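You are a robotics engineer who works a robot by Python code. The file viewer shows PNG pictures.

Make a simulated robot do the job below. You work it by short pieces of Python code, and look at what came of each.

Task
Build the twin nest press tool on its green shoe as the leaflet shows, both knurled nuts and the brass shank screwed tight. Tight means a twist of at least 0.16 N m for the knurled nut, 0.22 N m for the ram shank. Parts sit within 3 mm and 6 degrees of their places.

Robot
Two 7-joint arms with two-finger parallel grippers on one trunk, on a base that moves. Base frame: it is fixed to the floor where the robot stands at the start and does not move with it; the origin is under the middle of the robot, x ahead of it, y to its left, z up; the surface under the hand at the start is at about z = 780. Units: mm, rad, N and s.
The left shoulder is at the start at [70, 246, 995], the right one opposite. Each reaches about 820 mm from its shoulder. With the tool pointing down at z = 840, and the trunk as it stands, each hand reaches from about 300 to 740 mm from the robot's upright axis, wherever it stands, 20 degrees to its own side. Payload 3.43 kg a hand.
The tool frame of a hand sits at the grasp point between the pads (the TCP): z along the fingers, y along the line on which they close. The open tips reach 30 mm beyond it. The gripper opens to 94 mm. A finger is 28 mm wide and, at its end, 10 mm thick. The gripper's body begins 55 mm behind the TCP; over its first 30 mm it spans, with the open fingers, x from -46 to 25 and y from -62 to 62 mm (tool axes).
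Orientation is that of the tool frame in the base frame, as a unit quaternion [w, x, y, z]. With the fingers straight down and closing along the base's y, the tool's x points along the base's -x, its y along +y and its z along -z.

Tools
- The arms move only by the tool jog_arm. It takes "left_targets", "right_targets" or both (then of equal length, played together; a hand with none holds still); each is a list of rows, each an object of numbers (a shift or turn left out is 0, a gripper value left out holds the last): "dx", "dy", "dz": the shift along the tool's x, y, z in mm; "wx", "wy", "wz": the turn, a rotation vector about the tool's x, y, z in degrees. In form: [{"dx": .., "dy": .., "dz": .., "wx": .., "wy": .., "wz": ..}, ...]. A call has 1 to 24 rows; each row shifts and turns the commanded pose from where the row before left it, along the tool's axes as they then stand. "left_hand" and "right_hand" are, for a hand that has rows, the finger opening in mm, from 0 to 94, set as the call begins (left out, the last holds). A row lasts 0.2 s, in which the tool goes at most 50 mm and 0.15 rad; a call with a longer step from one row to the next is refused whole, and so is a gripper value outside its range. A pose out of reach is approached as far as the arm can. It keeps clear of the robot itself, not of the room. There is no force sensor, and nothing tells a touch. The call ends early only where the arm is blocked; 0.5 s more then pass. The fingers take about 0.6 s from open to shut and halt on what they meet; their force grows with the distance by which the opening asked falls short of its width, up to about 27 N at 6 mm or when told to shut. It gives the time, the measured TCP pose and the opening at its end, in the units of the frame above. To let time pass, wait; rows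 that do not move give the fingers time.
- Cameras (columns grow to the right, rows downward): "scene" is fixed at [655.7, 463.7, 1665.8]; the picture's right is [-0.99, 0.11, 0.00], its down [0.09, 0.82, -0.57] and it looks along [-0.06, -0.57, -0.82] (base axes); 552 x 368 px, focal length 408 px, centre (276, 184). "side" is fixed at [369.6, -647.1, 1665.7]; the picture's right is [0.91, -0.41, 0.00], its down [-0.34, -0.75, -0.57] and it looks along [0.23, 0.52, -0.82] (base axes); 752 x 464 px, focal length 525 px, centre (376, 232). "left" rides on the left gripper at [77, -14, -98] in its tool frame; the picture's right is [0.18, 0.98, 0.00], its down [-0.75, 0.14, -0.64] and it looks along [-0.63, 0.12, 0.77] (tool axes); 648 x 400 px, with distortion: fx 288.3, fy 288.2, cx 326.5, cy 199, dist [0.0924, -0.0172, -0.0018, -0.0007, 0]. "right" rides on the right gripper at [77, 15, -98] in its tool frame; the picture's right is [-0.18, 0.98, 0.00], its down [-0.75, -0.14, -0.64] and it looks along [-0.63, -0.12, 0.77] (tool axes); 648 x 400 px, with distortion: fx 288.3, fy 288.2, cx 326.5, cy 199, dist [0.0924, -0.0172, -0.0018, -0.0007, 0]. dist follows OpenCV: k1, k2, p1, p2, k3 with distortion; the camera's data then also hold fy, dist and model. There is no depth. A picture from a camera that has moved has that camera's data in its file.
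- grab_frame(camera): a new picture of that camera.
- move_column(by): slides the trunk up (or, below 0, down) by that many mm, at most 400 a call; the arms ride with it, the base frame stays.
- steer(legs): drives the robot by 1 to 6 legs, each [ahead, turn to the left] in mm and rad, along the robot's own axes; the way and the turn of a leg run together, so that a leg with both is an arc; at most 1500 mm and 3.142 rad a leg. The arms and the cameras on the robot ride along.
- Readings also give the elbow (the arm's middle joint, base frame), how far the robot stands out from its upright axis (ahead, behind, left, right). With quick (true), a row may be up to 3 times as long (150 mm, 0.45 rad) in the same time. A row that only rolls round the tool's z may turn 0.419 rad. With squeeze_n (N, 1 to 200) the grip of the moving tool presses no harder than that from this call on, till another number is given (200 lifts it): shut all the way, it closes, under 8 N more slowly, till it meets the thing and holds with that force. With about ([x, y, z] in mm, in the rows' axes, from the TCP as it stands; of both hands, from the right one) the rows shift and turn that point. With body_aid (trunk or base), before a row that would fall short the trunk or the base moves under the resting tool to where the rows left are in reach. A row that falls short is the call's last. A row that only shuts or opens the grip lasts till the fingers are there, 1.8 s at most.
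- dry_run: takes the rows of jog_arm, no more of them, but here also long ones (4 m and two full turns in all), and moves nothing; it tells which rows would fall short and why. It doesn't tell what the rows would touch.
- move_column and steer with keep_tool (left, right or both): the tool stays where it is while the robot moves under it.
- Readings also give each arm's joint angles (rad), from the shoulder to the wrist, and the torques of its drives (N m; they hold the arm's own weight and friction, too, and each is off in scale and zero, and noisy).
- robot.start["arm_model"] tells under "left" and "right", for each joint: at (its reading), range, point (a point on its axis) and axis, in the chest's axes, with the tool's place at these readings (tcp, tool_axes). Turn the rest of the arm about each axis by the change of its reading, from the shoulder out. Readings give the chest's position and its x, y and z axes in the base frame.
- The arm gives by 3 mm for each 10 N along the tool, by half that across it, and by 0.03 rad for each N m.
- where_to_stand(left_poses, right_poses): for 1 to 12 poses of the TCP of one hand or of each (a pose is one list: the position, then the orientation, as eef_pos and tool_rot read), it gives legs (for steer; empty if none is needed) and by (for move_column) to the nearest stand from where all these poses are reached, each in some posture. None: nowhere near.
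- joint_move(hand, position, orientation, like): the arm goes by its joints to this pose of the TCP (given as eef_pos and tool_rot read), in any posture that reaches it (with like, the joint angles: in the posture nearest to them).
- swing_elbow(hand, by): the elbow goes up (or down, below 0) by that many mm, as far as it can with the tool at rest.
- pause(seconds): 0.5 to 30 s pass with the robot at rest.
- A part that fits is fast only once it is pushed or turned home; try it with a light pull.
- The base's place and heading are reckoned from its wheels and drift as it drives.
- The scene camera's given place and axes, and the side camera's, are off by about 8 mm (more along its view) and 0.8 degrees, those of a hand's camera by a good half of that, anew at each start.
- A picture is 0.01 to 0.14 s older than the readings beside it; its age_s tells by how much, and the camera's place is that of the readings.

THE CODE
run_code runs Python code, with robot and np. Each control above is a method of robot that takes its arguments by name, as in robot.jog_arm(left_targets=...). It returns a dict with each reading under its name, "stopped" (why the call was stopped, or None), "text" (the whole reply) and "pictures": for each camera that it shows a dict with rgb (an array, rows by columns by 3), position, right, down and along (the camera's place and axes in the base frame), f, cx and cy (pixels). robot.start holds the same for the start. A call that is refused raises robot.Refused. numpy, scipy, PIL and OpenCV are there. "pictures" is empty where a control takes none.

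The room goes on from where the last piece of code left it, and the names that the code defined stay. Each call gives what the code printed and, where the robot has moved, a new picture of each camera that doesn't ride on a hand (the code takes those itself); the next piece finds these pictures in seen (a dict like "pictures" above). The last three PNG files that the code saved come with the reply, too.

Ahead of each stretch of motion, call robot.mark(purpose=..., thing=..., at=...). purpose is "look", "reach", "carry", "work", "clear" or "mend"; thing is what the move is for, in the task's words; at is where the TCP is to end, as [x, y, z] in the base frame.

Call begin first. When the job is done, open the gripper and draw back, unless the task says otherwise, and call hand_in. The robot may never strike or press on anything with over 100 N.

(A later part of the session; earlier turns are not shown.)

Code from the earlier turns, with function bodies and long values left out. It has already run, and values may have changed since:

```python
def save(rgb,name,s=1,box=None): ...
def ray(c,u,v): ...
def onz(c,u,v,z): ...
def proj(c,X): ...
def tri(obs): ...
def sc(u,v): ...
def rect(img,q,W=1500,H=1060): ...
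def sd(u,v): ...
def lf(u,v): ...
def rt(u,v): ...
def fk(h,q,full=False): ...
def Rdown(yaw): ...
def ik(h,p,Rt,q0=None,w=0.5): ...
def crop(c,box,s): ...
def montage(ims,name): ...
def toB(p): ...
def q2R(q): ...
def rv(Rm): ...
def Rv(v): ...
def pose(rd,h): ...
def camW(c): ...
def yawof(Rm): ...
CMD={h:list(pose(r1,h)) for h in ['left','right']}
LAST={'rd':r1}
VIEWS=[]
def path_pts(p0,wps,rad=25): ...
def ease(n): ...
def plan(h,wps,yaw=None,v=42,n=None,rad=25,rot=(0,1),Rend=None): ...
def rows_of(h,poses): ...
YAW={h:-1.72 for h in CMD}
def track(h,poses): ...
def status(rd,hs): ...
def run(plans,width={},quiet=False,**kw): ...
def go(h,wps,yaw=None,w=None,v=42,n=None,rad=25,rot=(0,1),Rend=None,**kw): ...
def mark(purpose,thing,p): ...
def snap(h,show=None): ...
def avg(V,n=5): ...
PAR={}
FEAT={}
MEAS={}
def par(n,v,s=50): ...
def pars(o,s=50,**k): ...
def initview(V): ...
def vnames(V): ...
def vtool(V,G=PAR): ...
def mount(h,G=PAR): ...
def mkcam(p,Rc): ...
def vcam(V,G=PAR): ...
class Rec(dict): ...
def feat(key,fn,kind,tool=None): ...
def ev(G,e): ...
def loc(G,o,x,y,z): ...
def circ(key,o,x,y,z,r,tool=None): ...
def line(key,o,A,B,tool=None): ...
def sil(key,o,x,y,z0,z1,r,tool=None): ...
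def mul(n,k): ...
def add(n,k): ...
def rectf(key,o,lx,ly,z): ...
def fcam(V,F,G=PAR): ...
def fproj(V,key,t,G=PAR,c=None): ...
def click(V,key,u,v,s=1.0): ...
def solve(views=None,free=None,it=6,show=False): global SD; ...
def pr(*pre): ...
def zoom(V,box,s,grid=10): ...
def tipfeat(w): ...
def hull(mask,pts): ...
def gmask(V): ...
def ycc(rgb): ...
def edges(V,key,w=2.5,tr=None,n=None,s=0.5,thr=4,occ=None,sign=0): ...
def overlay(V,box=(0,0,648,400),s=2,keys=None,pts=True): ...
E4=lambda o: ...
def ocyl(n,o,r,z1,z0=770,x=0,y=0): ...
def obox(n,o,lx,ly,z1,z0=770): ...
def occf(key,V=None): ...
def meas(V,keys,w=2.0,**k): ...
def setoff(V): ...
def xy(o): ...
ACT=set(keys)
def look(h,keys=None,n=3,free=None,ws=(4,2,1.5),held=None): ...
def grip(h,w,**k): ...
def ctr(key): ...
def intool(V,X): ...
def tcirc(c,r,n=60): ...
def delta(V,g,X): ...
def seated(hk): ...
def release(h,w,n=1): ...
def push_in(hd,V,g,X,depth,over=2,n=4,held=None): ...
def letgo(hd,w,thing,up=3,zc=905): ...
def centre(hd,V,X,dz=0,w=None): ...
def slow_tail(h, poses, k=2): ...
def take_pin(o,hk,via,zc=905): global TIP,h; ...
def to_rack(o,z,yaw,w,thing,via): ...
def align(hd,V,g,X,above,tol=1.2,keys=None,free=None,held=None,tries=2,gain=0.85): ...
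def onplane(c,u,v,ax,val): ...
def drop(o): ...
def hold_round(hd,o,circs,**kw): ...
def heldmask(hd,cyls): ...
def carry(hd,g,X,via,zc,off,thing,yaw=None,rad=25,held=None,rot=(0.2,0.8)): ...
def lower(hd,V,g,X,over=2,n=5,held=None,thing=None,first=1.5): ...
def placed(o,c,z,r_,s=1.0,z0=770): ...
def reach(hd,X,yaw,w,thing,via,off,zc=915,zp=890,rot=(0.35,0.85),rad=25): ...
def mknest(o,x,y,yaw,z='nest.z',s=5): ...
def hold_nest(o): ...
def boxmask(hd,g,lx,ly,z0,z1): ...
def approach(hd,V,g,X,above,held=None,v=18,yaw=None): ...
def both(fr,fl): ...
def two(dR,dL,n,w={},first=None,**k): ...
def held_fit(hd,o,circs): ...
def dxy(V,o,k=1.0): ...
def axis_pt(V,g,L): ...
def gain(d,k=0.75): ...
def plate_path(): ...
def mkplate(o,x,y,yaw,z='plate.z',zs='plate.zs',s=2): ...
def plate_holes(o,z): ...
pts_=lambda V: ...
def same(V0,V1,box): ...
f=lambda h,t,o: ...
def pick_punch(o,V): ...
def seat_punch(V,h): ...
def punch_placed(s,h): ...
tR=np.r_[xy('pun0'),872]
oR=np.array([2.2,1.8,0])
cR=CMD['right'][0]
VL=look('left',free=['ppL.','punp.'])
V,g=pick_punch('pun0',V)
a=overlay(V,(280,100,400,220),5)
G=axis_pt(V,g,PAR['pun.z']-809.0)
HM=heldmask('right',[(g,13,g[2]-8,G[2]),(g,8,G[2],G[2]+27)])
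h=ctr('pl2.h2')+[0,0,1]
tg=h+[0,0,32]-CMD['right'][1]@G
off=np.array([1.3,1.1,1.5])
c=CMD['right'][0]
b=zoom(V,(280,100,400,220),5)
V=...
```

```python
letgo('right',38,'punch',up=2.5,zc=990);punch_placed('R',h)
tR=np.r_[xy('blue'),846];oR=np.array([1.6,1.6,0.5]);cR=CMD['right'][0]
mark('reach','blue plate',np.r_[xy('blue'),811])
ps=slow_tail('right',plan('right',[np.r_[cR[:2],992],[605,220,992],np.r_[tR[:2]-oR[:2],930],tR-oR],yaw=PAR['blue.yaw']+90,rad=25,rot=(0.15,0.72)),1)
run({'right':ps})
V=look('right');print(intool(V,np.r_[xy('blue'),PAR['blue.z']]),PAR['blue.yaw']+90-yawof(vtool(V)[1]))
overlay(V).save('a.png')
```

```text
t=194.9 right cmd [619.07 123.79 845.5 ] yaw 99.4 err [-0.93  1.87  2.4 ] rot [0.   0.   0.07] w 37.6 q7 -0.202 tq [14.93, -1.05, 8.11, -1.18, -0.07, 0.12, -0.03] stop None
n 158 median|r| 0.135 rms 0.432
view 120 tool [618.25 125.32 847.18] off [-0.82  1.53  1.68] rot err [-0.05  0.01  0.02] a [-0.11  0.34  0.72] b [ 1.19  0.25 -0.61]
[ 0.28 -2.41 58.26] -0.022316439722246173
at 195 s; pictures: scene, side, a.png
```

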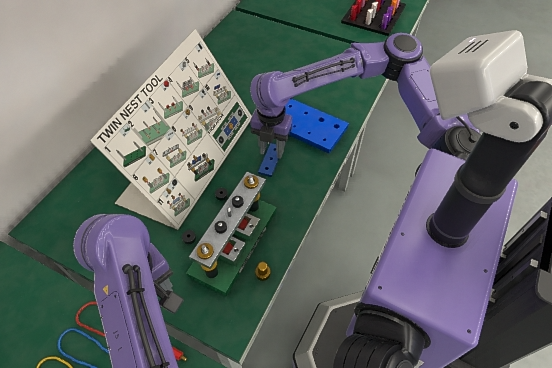

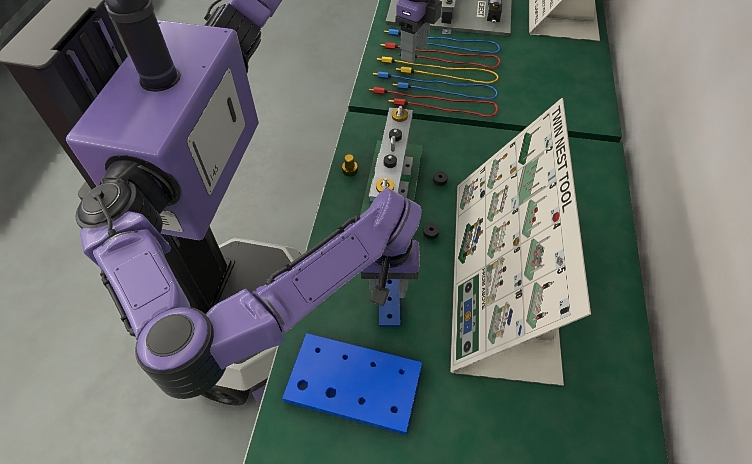

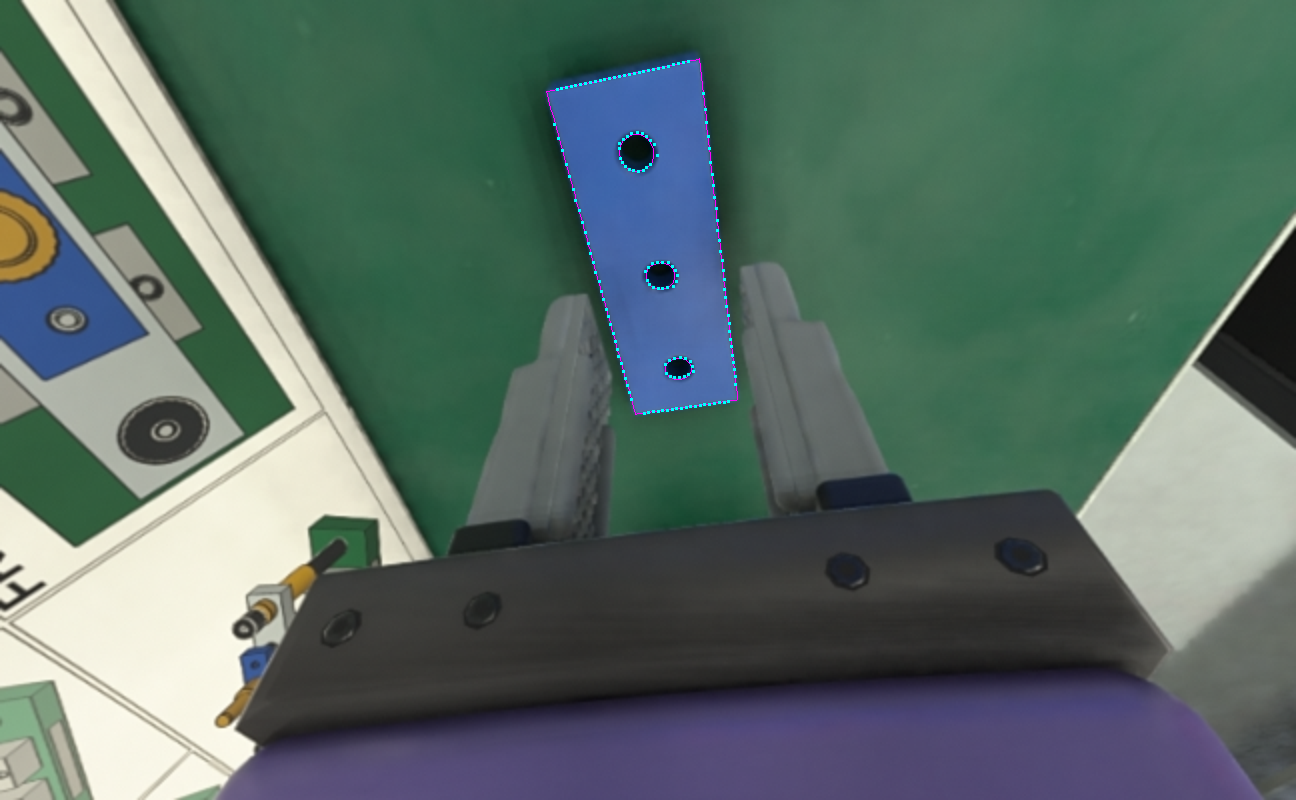

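```python
click(VIEWS[109],'pl2.stud',556.5/2-.5,247/2-.5,0.5);solve([109],['pl2.zs'],it=4);pr('pl2');print(MEAS[(109,'pl2.stud@')]['r'])
d=gain(np.r_[xy('blue'),811.3]-vtool(V)[0],.8);c=CMD['right'][0]
go('right',[c+d*[1,1,0]+[0,0,-10],c+d],w=54,n=6,rad=2,quiet=True)
grip('right',0,quiet=True);drop('blue')
def mkblue(o,x,y,yaw,z,s=2):
    pars(o,s,x=x,y=y,yaw=yaw);rectf(o,o,'blue.lx','blue.ly',z)
    for i in range(3): circ(f'{o}.h{i}',o,0,mul('blue.d',i-1),z,'blue.rm' if i==1 else 'blue.r')
    return E4(o)+[f'{o}.h{i}' for i in range(3)]
ks=mkblue('blue2',PAR['blue.x'],PAR['blue.y'],PAR['blue.yaw'],'blue.z',1.0)
V=look('right',list(ACT)+ks,free=['blue2.'],ws=(4,2.5,1.5));g=intool(V,np.r_[xy('blue2'),PAR['blue.z']]);dyaw=PAR['blue2.yaw']+90-yawof(vtool(V)[1]);print(g,dyaw,V['rd']['right_width']);VB0=V
G=g+[0,0,10];HM=boxmask('right',g,108,38,g[2],G[2])
st=ctr('pl2.stud');yw=PAR['pl2.yaw']+180-dyaw;tg=st+[0,0,6]-Rdown(yw)@G;off=np.array([0.8,0.8,1.5]);c=CMD['right'][0];mark('carry','blue plate',np.r_[tg[:2],949])
run({'right':slow_tail('right',plan('right',[np.r_[c[:2],880],[605,175,992],np.r_[tg[:2]-off[:2],992],tg-off],yaw=yw,rad=30,rot=(0.1,0.6)))})
V=look('right',held=HM);print('to stud',delta(V,G,st),'yaw err',PAR['pl2.yaw']+180-dyaw-yawof(vtool(V)[1]),same(VB0,V,(300,80,350,190)))
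overlay(V).save('a.png');overlay(VB0).save('b.png')
```

```text
pl2.z=905.38 pl2.zs=940.45(0.54) pl2.x=581.41 pl2.y=390.64 pl2.yaw=-89.31
[-0.26 -0.02]
n 168 median|r| 0.134 rms 0.543
view 121 tool [622.42 126.24 809.62] off [ 1.42  2.4  -0.01] rot err [0.   0.09 0.03] a [ 0.57 -0.8   0.08] b [0.58 0.89 0.09]
[ 0.7   0.25 20.7 ] 0.07911284229383853 38.0
t=200.7 right cmd [580.86 390.55 975.65] yaw 90.6 err [0.84 1.36 1.05] rot [-0.1   0.05  0.36] w 38.0 q7 0.274 tq [16.33, 3.32, 7.41, -5.27, -0.07, 0.11, 0.01] stop None
n 191 median|r| 0.119 rms 0.299
view 122 tool [582.87 391.7  976.9 ] off [2.01 1.15 1.25] rot err [-0.03  0.16  0.26] a [-1.17  0.21 -0.2 ] b [ 0.71 -0.84 -0.15]
to stud [-1.13 -0.34 -5.76] yaw err -0.26028620270733427 [ 0.35 -0.04]
at 201 s; pictures: scene, side, a.png, b.png
```

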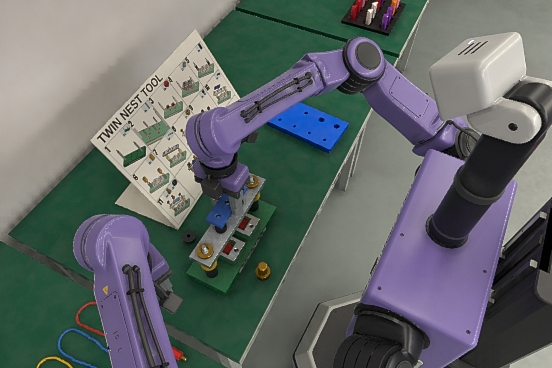

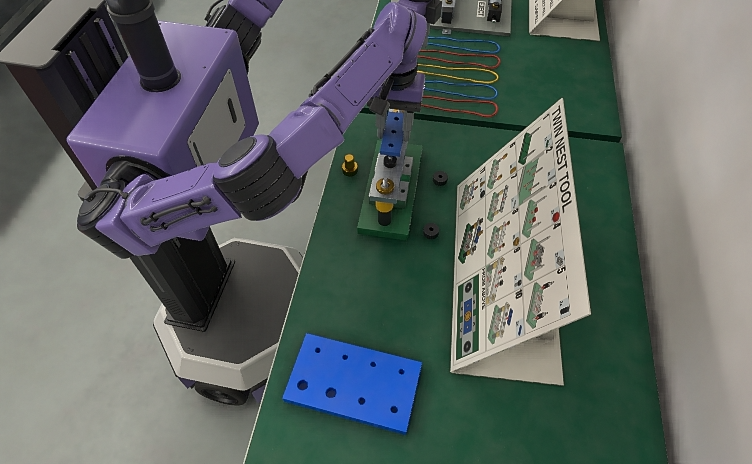

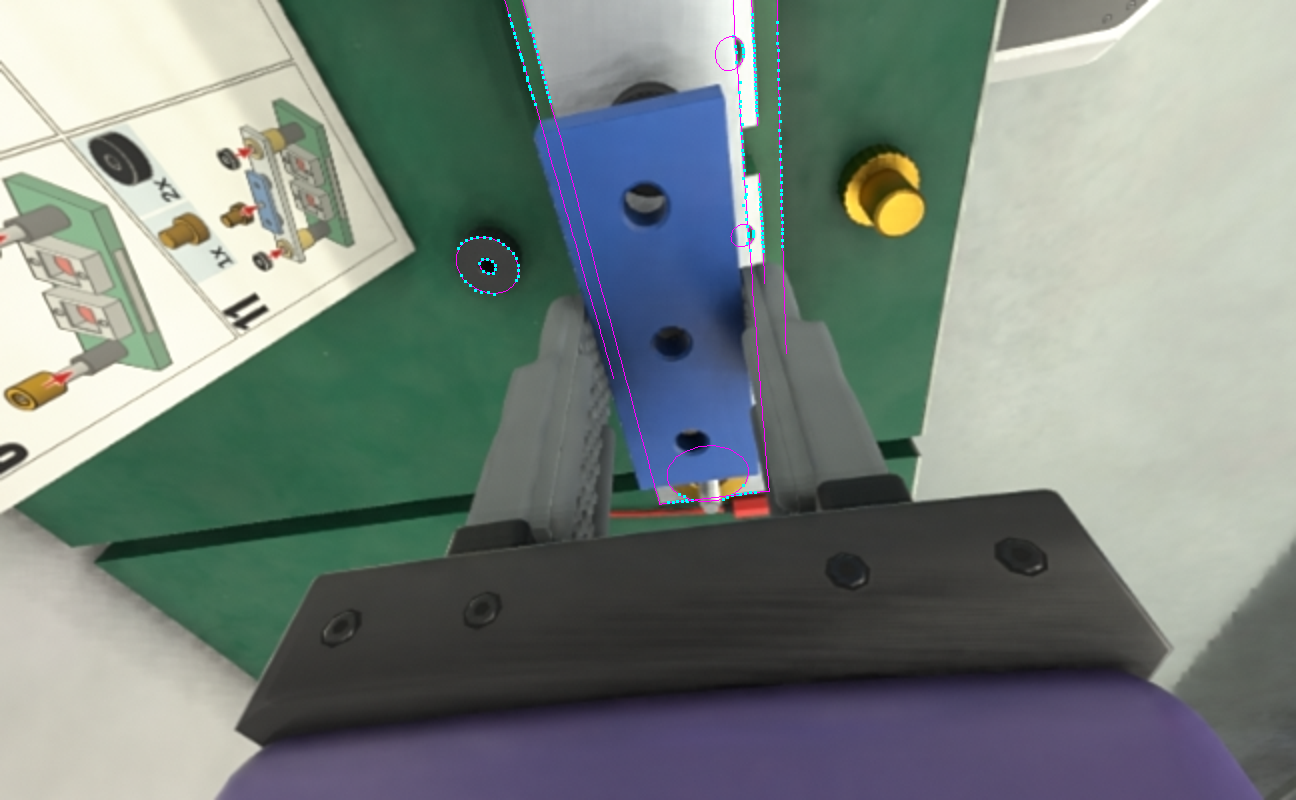

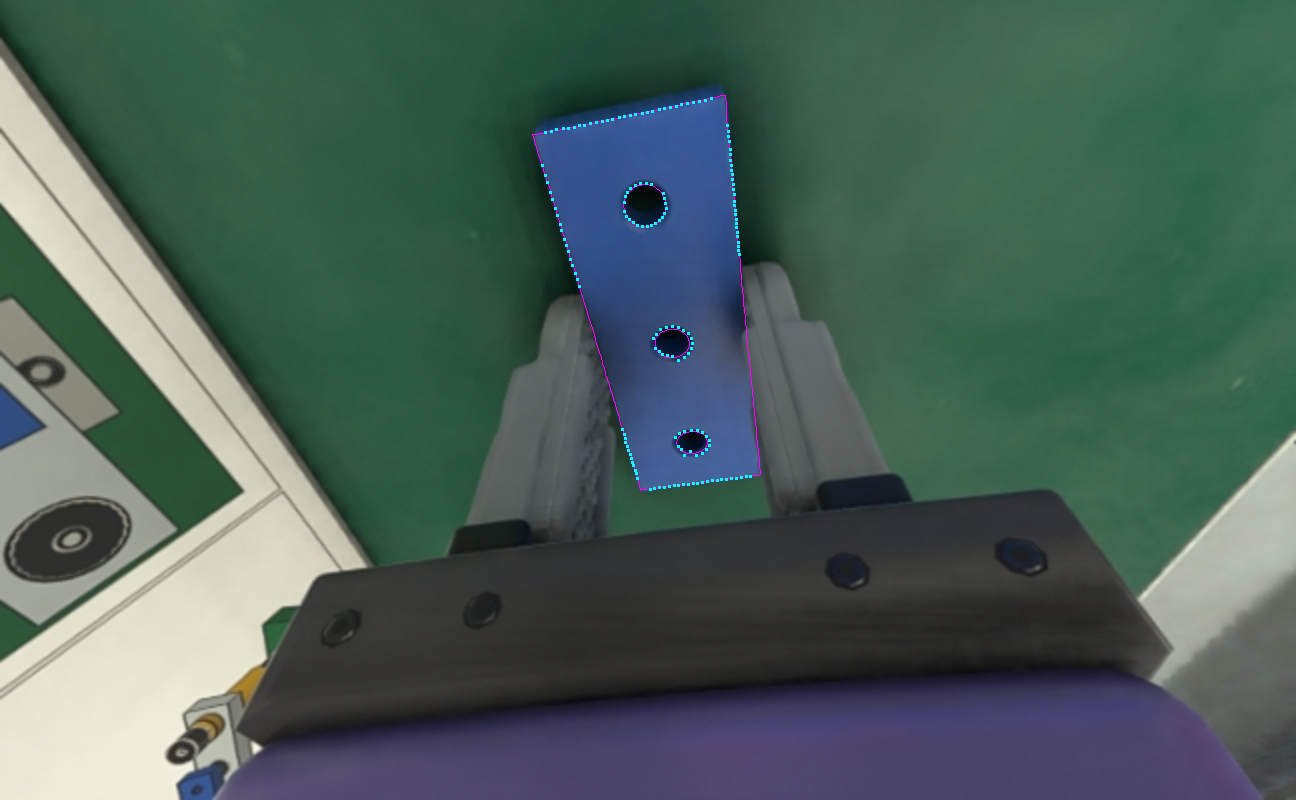

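```python
ACT.add('shank');mark('work','blue plate',np.r_[st[:2],949])
X1=st-[0,0,6];d=delta(V,G,X1);c=CMD['right'][0]
go('right',[c+gain(d,.8)*[1,1,0]+[0,0,-1.5],c+gain(d,.8)],yaw=YAW['right']-0.2,n=5,rad=0.5,rot=(0,.3))
V=look('right',held=HM);e=delta(V,G,X1);print('started',e,'yaw err',PAR['pl2.yaw']+180-dyaw-yawof(vtool(V)[1]),same(VB0,V,(300,80,350,190)));a=zoom(V,(260,40,390,260),4)
X2=np.r_[st[:2],917.4]
if e[2]>-2.5:
    go('right',[CMD['right'][0]+gain(delta(V,G,X2),.5)-[0,0,1]],n=5);V=look('right',held=HM);print('left to go',delta(V,G,X2))
montage([a,zoom(V,(260,40,390,260),4)],'b.png')
```

```text
t=202.0 right cmd [579.95 390.28 963.89] yaw 90.4 err [1.69 1.71 2.61] rot [ 0.11  0.2  -0.01] w 38.0 q7 0.293 tq [16.52, 4.04, 7.56, -4.98, -0.1, 0.03, -0.01] stop None
n 230 median|r| 0.161 rms 0.382
view 123 tool [582.37 390.92 965.87] off [2.42 0.64 1.98] rot err [ 0.03  0.21 -0.08] a [-0.73  1.07  0.63] b [-0.12  0.26 -0.08]
started [-0.6   0.41 -0.73] yaw err 0.27625973461432807 [-0.06  0.7 ]
t=203.3 right cmd [579.65 390.48 945.12] yaw 90.4 err [ 1.53 -0.13  3.08] rot [ 0.15  0.05 -0.01] w 38.0 q7 0.286 tq [15.12, 2.84, 6.74, -3.26, 0.19, 0.06, -0.02] stop None
n 205 median|r| 0.14 rms 0.42
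view 124 tool [581.17 390.26 948.5 ] off [ 1.52 -0.22  3.38] rot err [ 0.13  0.11 -0.02] a [ 0.01  0.09 -0.3 ] b [-0.73 -0.45  0.16]
left to go [ 0.54  1.01 -0.4 ]
at 203 s; pictures: scene, side, b.png
```

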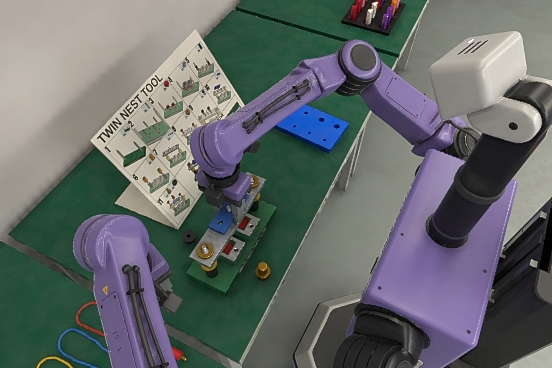

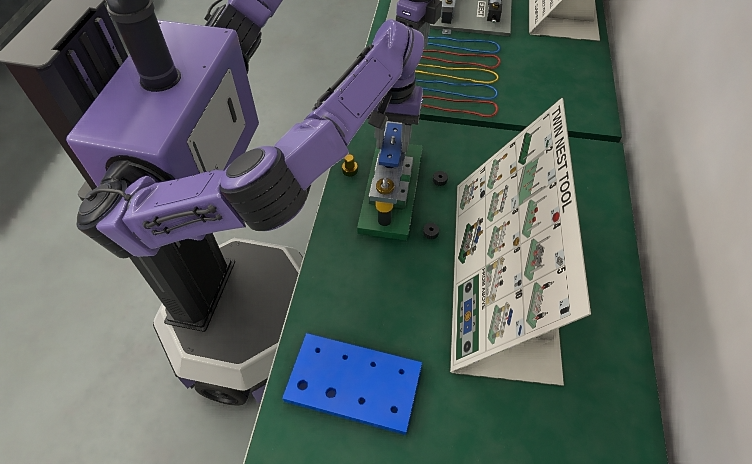

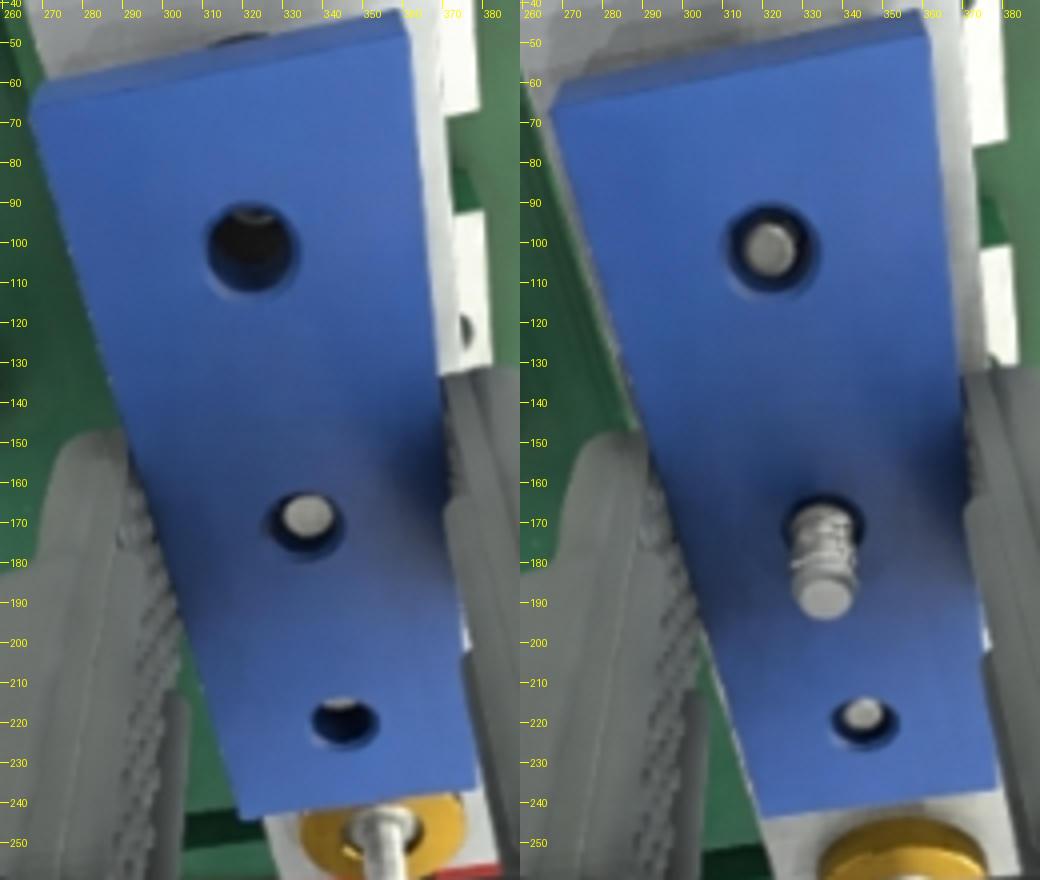

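```python
letgo('right',50,'blue plate',up=3,zc=990)
par('bluep.z',927.4,1);ks=mkblue('blue3',st[0],st[1],PAR['pl2.yaw']+90,'bluep.z',0.5);obox('blue3','blue3','blue.lx','blue.ly','bluep.z',917);ACT.update(E4('blue3')+['blue3.h0','blue3.h2'])
for k in['ppL','ppLt','ppR','ppRt']: ACT.discard(k)
tR=np.r_[xy('nutR'),850];oR=np.array([0.8,1.3,1]);cR=CMD['right'][0]
mark('reach','knurled nut',np.r_[xy('nutR'),815])
ps=slow_tail('right',plan('right',[np.r_[cR[:2],992],np.r_[tR[:2]-oR[:2],985],tR-oR],yaw=135,rad=22,rot=(0.12,0.6)),1)
run({'right':ps})
V=look('right');print(intool(V,np.r_[xy('nutR'),PAR['nut.z']]))
VL=look('left',free=['blue3.','bluep.']);pr('blue3','bluep')
overlay(V).save('a.png');montage([zoom(VIEWS[44],(70,210,155,275),10),zoom(VIEWS[53],(505,20,635,115),7)],'b.png')
```

```text
t=207.2 right cmd [678.2  289.27 849.  ] yaw 135.0 err [2.04 2.94 0.5 ] rot [ 0.23 -0.02 -0.03] w 49.9 q7 -0.674 tq [18.29, -0.67, 7.71, -0.23, -0.07, 0.13, 0.0] stop None
n 108 median|r| 0.102 rms 0.406
view 125 tool [680.38 291.88 849.33] off [2.18 2.61 0.33] rot err [ 0.16 -0.09 -0.11] a [-0.15  0.33  0.17] b [0.93 0.93 0.31]
[-0.01  2.07 51.58]
n 373 median|r| 0.107 rms 0.256
view 126 tool [588.32 631.18 990.57] off [-1.68  1.18  0.57] rot err [-0.3   0.14  0.01] a [-0.68 -0.12 -0.07] b [-2.11 -1.06 -0.34]
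blue3.x=581.23(0.27) blue3.y=390.48(0.43) blue3.yaw=0.57(0.31)
bluep.z=927.54(0.35)
at 207 s; pictures: scene, side, a.png, b.png
```

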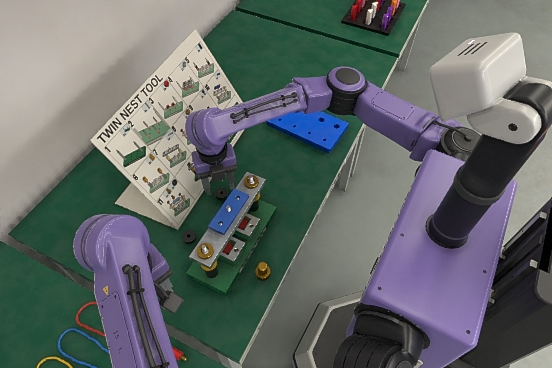

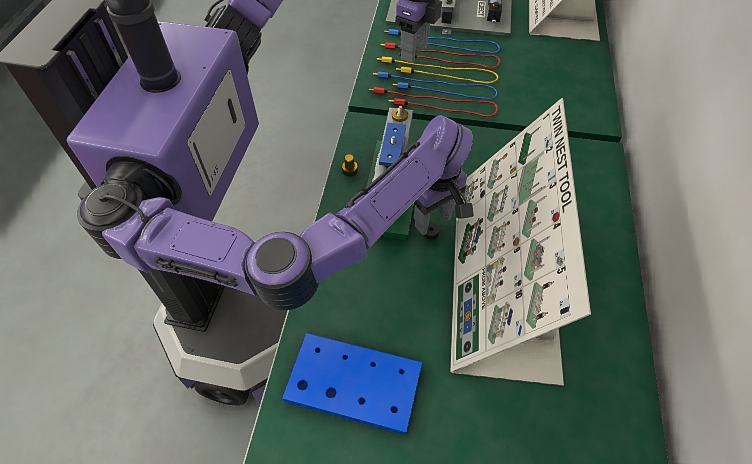

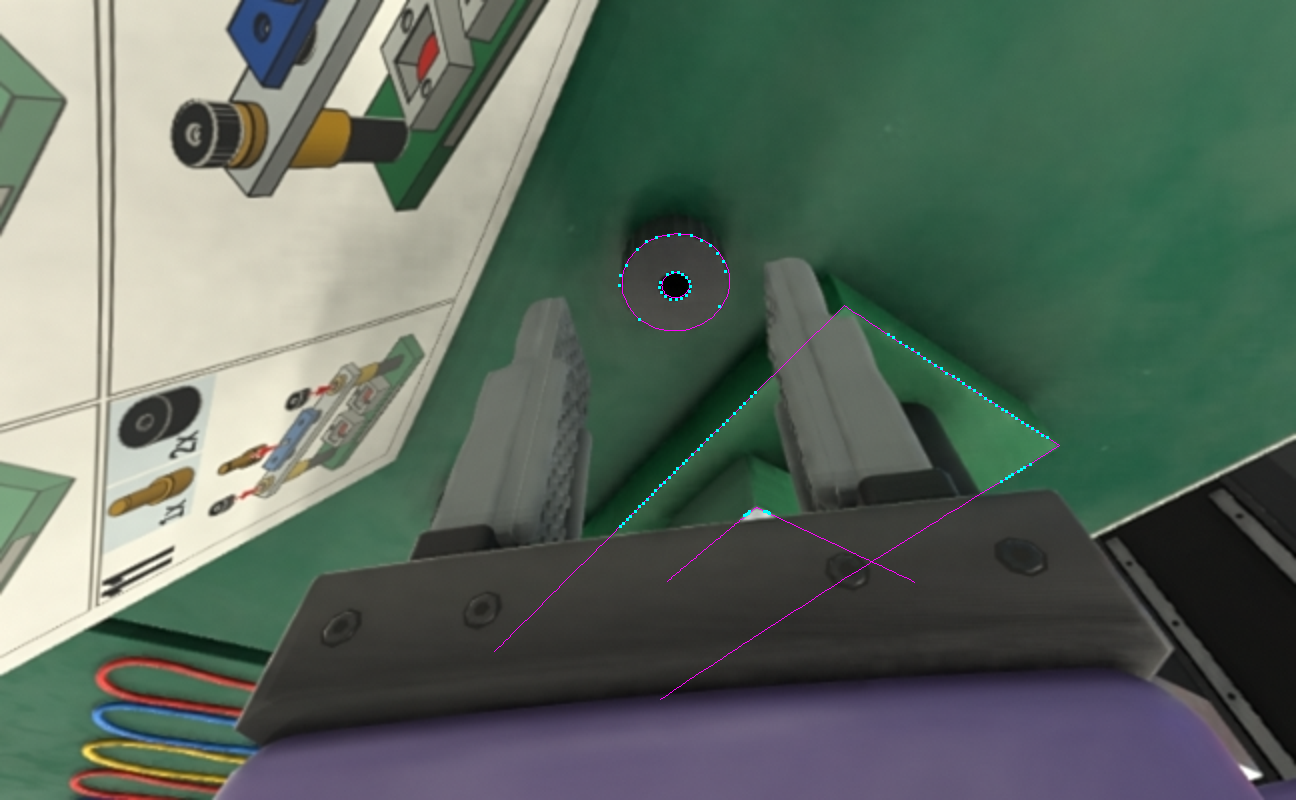

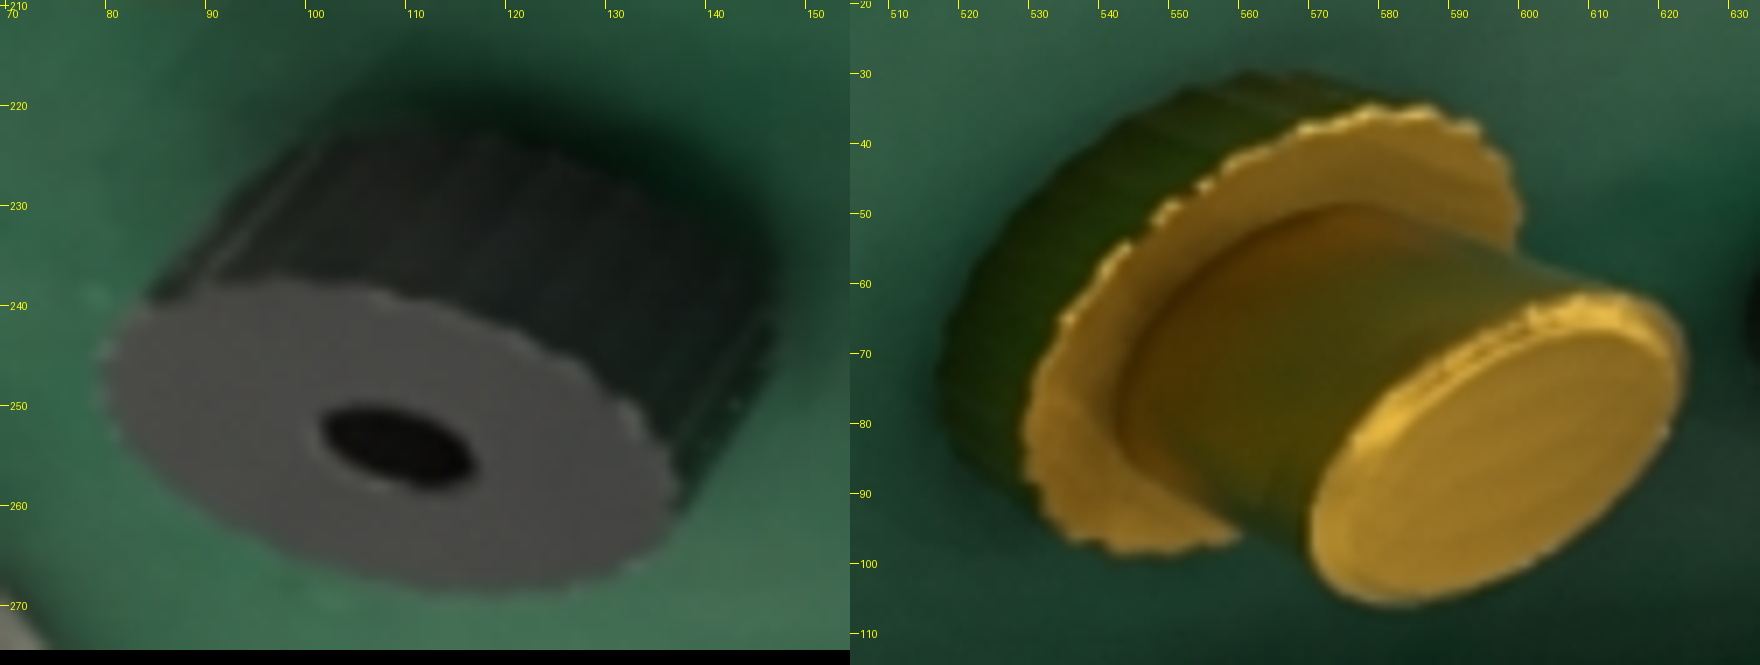

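```python
import inspect
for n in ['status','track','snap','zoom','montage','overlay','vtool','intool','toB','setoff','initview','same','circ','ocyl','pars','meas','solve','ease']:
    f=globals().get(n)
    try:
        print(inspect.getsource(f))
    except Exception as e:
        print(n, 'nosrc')
from PIL import Image
V=look('right')
print(intool(V,np.r_[xy('nutR'),797.7]))
Image.fromarray(V['rgb']).resize((1296,800),Image.LANCZOS).save('r.png')
s=robot.grab_frame(camera='scene')['pictures']['scene']['rgb'];Image.fromarray(s).resize((1104,736),Image.LANCZOS).save('s.png')
s=robot.grab_frame(camera='side')['pictures']['side']['rgb'];Image.fromarray(s).resize((1504,928),Image.LANCZOS).save('s2.png')
print(sorted(ACT))
print(LAST['rd']['text'])
```

```text
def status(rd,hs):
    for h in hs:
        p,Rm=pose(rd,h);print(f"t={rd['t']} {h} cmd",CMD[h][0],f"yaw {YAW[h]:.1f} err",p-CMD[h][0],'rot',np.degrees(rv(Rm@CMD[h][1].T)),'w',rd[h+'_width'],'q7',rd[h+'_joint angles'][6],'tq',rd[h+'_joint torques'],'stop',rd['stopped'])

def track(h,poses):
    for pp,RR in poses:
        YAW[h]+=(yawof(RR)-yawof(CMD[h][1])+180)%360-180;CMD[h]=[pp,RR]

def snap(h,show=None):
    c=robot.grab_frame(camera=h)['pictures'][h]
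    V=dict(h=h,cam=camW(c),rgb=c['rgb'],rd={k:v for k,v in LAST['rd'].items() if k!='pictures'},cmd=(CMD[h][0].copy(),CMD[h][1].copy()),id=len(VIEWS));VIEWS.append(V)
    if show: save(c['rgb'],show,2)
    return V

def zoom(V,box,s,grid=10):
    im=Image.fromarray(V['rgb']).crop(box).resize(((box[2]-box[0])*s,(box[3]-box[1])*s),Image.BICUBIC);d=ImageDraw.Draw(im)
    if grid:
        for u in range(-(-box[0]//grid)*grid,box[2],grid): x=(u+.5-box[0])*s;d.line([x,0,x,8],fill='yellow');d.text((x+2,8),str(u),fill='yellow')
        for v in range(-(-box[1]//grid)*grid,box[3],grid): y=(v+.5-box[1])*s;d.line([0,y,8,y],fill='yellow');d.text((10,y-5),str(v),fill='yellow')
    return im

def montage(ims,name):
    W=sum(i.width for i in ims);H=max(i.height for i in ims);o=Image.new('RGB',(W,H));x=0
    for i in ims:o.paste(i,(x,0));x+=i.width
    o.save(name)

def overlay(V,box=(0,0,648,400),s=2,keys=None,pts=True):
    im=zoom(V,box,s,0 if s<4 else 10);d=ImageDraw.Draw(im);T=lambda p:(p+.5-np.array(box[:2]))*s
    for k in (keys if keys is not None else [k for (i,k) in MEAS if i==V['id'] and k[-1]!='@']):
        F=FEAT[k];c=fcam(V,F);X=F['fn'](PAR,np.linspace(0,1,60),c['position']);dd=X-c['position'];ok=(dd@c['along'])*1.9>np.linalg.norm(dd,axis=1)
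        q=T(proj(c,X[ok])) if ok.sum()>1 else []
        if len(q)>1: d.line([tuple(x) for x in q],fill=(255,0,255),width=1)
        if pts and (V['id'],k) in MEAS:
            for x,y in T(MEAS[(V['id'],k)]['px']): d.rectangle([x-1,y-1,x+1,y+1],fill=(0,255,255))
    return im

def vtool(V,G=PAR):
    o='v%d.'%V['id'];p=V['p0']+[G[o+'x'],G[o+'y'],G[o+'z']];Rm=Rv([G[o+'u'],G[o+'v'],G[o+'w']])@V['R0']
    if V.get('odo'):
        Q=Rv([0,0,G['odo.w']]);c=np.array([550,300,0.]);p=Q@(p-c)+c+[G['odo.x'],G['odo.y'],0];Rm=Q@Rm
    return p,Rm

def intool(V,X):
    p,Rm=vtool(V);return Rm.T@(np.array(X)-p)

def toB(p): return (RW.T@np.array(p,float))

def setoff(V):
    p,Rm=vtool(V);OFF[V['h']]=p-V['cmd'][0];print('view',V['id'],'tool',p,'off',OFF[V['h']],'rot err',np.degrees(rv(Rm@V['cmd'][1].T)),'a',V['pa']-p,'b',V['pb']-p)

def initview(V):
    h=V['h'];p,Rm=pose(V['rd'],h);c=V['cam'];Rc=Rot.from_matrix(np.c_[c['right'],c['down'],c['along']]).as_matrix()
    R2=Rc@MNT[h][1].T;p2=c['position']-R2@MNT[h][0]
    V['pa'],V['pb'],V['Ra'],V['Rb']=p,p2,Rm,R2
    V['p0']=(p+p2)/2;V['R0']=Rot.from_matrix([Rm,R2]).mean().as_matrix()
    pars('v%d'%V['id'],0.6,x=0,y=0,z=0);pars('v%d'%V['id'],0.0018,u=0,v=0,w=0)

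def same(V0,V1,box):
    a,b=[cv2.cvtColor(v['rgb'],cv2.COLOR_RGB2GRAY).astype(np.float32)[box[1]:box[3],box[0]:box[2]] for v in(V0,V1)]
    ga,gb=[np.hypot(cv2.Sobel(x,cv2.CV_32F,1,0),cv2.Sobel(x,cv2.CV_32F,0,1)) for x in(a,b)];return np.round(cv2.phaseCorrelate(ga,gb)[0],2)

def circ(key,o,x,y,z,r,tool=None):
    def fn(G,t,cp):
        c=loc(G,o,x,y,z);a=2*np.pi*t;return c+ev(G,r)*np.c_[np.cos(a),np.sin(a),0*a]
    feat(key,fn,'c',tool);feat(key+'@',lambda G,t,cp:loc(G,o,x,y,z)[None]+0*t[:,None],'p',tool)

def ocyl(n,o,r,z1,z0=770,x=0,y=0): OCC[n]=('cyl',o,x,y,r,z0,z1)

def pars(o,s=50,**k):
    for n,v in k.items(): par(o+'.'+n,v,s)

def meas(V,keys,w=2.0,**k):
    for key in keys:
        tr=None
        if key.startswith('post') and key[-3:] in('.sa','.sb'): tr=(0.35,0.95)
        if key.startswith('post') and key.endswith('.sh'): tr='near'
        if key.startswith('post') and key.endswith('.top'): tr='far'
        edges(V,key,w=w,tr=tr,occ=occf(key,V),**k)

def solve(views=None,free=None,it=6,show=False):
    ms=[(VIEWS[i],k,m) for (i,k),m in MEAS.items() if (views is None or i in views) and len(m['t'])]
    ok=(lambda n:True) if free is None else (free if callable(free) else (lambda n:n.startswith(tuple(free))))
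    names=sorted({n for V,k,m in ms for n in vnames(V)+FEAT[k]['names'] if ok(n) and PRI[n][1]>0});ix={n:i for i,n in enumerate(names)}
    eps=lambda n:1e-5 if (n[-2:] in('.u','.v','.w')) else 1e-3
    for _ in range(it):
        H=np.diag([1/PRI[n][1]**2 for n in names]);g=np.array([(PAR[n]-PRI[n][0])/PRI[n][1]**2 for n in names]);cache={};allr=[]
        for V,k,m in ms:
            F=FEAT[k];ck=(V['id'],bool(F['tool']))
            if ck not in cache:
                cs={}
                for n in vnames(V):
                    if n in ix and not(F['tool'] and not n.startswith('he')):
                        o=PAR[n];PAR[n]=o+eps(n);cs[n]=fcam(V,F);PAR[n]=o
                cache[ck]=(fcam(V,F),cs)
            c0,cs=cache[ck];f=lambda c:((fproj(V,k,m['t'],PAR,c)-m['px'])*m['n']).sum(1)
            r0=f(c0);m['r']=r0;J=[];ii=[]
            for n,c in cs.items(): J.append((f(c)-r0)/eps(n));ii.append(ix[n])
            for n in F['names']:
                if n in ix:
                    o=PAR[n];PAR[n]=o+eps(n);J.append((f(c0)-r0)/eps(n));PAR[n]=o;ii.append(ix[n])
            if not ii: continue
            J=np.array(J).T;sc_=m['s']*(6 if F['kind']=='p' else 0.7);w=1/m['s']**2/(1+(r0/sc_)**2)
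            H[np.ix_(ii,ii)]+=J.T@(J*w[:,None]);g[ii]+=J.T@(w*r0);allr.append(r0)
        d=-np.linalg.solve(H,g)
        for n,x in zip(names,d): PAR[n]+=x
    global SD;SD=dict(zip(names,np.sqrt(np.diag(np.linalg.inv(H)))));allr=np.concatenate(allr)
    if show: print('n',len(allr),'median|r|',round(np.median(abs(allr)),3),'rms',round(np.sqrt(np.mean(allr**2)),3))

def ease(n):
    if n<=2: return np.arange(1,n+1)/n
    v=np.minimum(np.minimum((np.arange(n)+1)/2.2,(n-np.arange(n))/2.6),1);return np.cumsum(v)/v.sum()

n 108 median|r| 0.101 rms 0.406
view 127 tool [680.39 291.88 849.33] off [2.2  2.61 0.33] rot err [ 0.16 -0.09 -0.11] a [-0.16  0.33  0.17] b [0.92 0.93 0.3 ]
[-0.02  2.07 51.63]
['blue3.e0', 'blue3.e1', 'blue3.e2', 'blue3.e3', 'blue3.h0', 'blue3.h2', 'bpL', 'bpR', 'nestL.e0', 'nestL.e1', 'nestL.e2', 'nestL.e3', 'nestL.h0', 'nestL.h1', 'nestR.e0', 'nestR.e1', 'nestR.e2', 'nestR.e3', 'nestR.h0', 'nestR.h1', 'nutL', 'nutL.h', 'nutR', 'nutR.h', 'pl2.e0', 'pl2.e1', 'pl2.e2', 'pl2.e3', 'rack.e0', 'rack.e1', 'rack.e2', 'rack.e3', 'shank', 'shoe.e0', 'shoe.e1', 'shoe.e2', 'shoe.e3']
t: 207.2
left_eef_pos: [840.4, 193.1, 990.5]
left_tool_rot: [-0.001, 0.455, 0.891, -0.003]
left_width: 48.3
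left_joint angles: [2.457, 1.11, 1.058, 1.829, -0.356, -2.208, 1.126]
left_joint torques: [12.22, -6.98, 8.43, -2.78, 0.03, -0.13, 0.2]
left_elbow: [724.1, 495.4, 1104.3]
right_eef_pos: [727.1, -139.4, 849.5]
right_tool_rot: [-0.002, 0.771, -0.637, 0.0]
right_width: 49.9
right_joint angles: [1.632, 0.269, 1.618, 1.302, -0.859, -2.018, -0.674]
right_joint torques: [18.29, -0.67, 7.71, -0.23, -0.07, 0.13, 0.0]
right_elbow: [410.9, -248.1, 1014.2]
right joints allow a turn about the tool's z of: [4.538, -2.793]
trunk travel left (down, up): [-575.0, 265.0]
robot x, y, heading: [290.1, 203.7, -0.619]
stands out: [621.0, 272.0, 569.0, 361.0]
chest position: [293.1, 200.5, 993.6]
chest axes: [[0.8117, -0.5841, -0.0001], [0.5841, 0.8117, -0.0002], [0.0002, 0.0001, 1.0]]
at 207 s; pictures: r.png, s.png, s2.png
```

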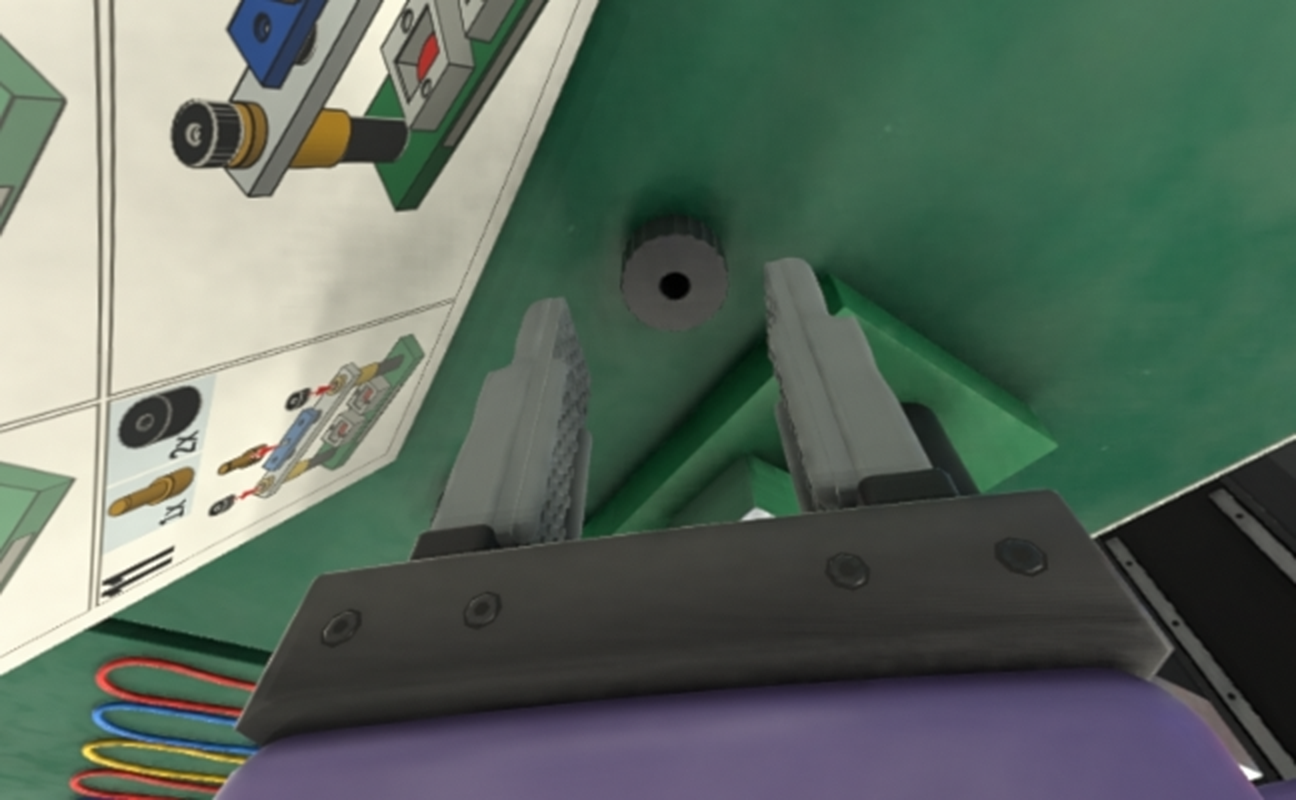

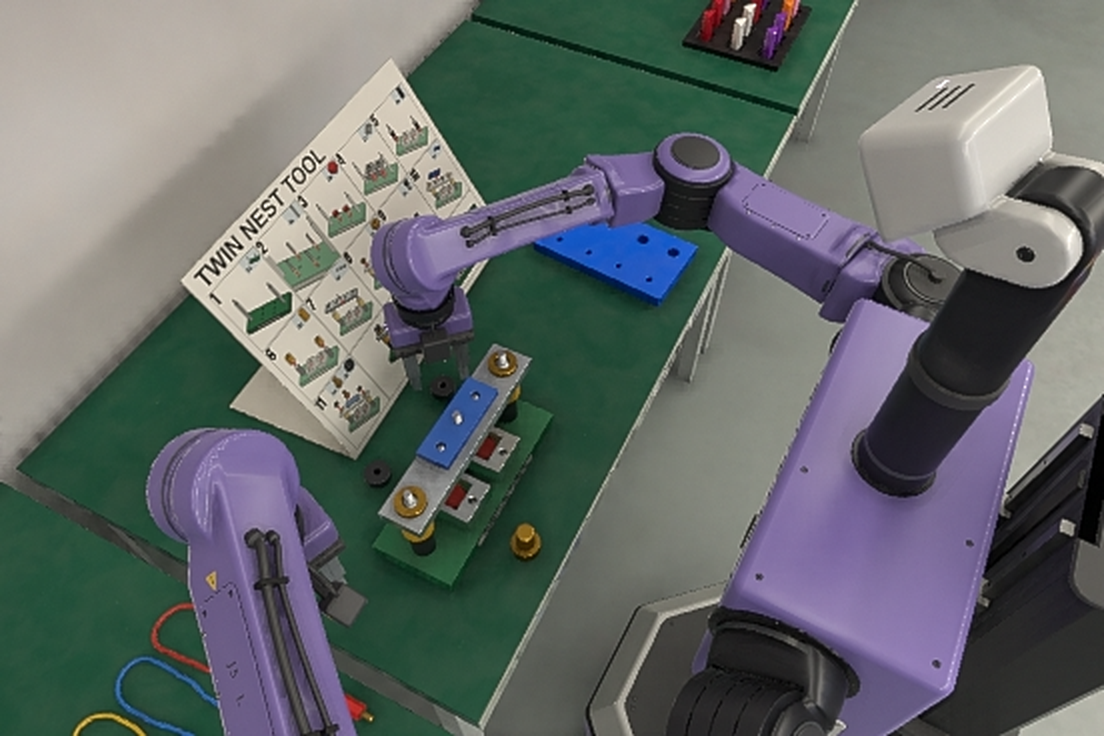

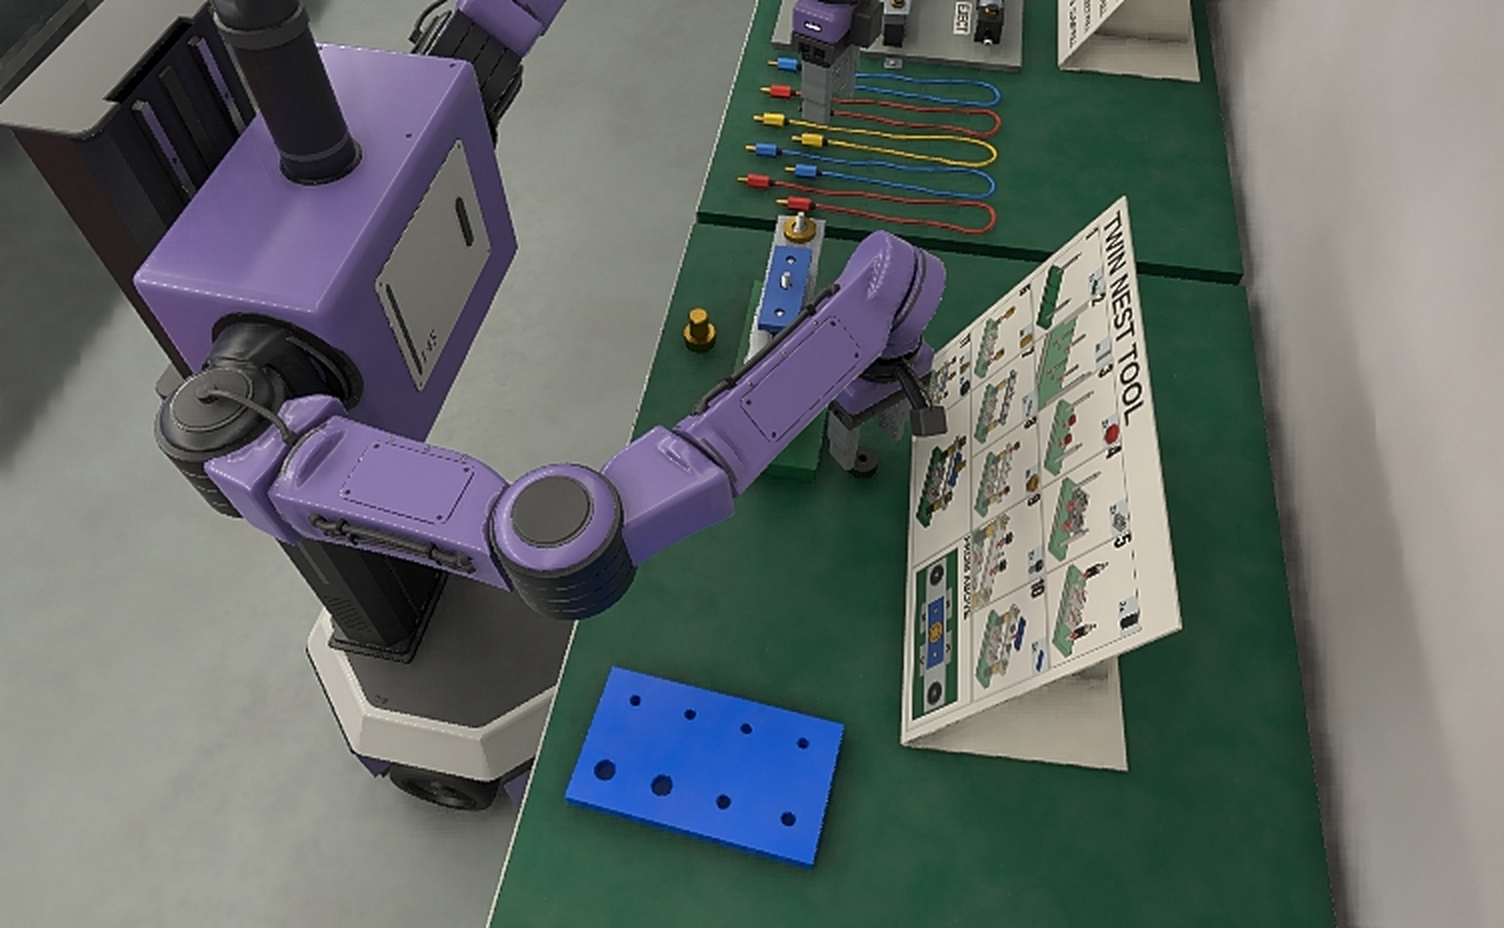

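```python
print({k:round(v,2) for k,v in PAR.items() if k.startswith(('pl2.','nut','shank','blue3.','shoe.','bp','pl.'))})
for k in ['pl2.e0','pl2.e1','pl2.e2','pl2.e3','shoe.e0','shoe.e1','shoe.e2','shoe.e3']:
    print(k,FEAT[k]['fn'](PAR,np.array([0,1.]),np.zeros(3)).round(1).tolist())
def camfix(name):
    c=robot.grab_frame(camera=name)['pictures'][name];return c
c=camfix('scene');im=Image.fromarray(c['rgb']).crop((170,100,290,240)).resize((840,980),Image.BICUBIC)
c2=camfix('side');im2=Image.fromarray(c2['rgb']).crop((380,110,500,250)).resize((840,980),Image.BICUBIC)
montage([im,im2],'m.png')
VL=snap('left');Image.fromarray(VL['rgb']).resize((1296,800),Image.LANCZOS).save('l.png')
```

```text
{'shoe.x': np.float64(581.6), 'shoe.y': np.float64(391.03), 'shoe.yaw': np.float64(0.56), 'shoe.lx': np.float64(103.8), 'shoe.ly': np.float64(249.71), 'shoe.z': np.float64(800.92), 'shoe.dx': np.float64(29.18), 'shoe.dy': np.float64(35.74), 'shoe.r': np.float64(4.21), 'shoe.rm': np.float64(5.26), 'shoe.py': np.float64(98.01), 'shoe.pz': np.float64(930.54), 'shoe.sz': np.float64(910.77), 'shoe.pr': np.float64(8.02), 'shoe.tr': 3.2, 'nut.z': np.float64(797.74), 'nut.r': np.float64(15.93), 'nut.rh': np.float64(4.1), 'nutL.x': np.float64(682.25), 'nutL.y': np.float64(434.34), 'nutR.x': np.float64(679.0), 'nutR.y': np.float64(290.57), 'shank.x': np.float64(481.26), 'shank.y': np.float64(430.9), 'shank.z': np.float64(822.0), 'shank.r': np.float64(10.98), 'shank.R': 19.5, 'shank.zf': 793, 'pl2.z': np.float64(905.38), 'pl2.zs': np.float64(940.45), 'pl2.x': np.float64(581.41), 'pl2.y': np.float64(390.64), 'pl2.yaw': np.float64(-89.31), 'bpR.x': 582.56, 'bpR.y': 293.02, 'bpL.x': 580.65, 'bpL.y': 489.04, 'blue3.x': np.float64(581.23), 'blue3.y': np.float64(390.48), 'blue3.yaw': np.float64(0.57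)}
pl2.e0 [[554.9, 512.5, 905.4], [557.8, 268.1, 905.4]]
pl2.e1 [[557.8, 268.1, 905.4], [607.9, 268.7, 905.4]]
pl2.e2 [[607.9, 268.7, 905.4], [605.0, 513.2, 905.4]]
pl2.e3 [[605.0, 513.2, 905.4], [554.9, 512.5, 905.4]]
shoe.e0 [[530.9, 265.7, 800.9], [634.7, 266.7, 800.9]]
shoe.e1 [[634.7, 266.7, 800.9], [632.3, 516.4, 800.9]]
shoe.e2 [[632.3, 516.4, 800.9], [528.5, 515.4, 800.9]]
shoe.e3 [[528.5, 515.4, 800.9], [530.9, 265.7, 800.9]]
at 207 s; pictures: m.png, l.png
```

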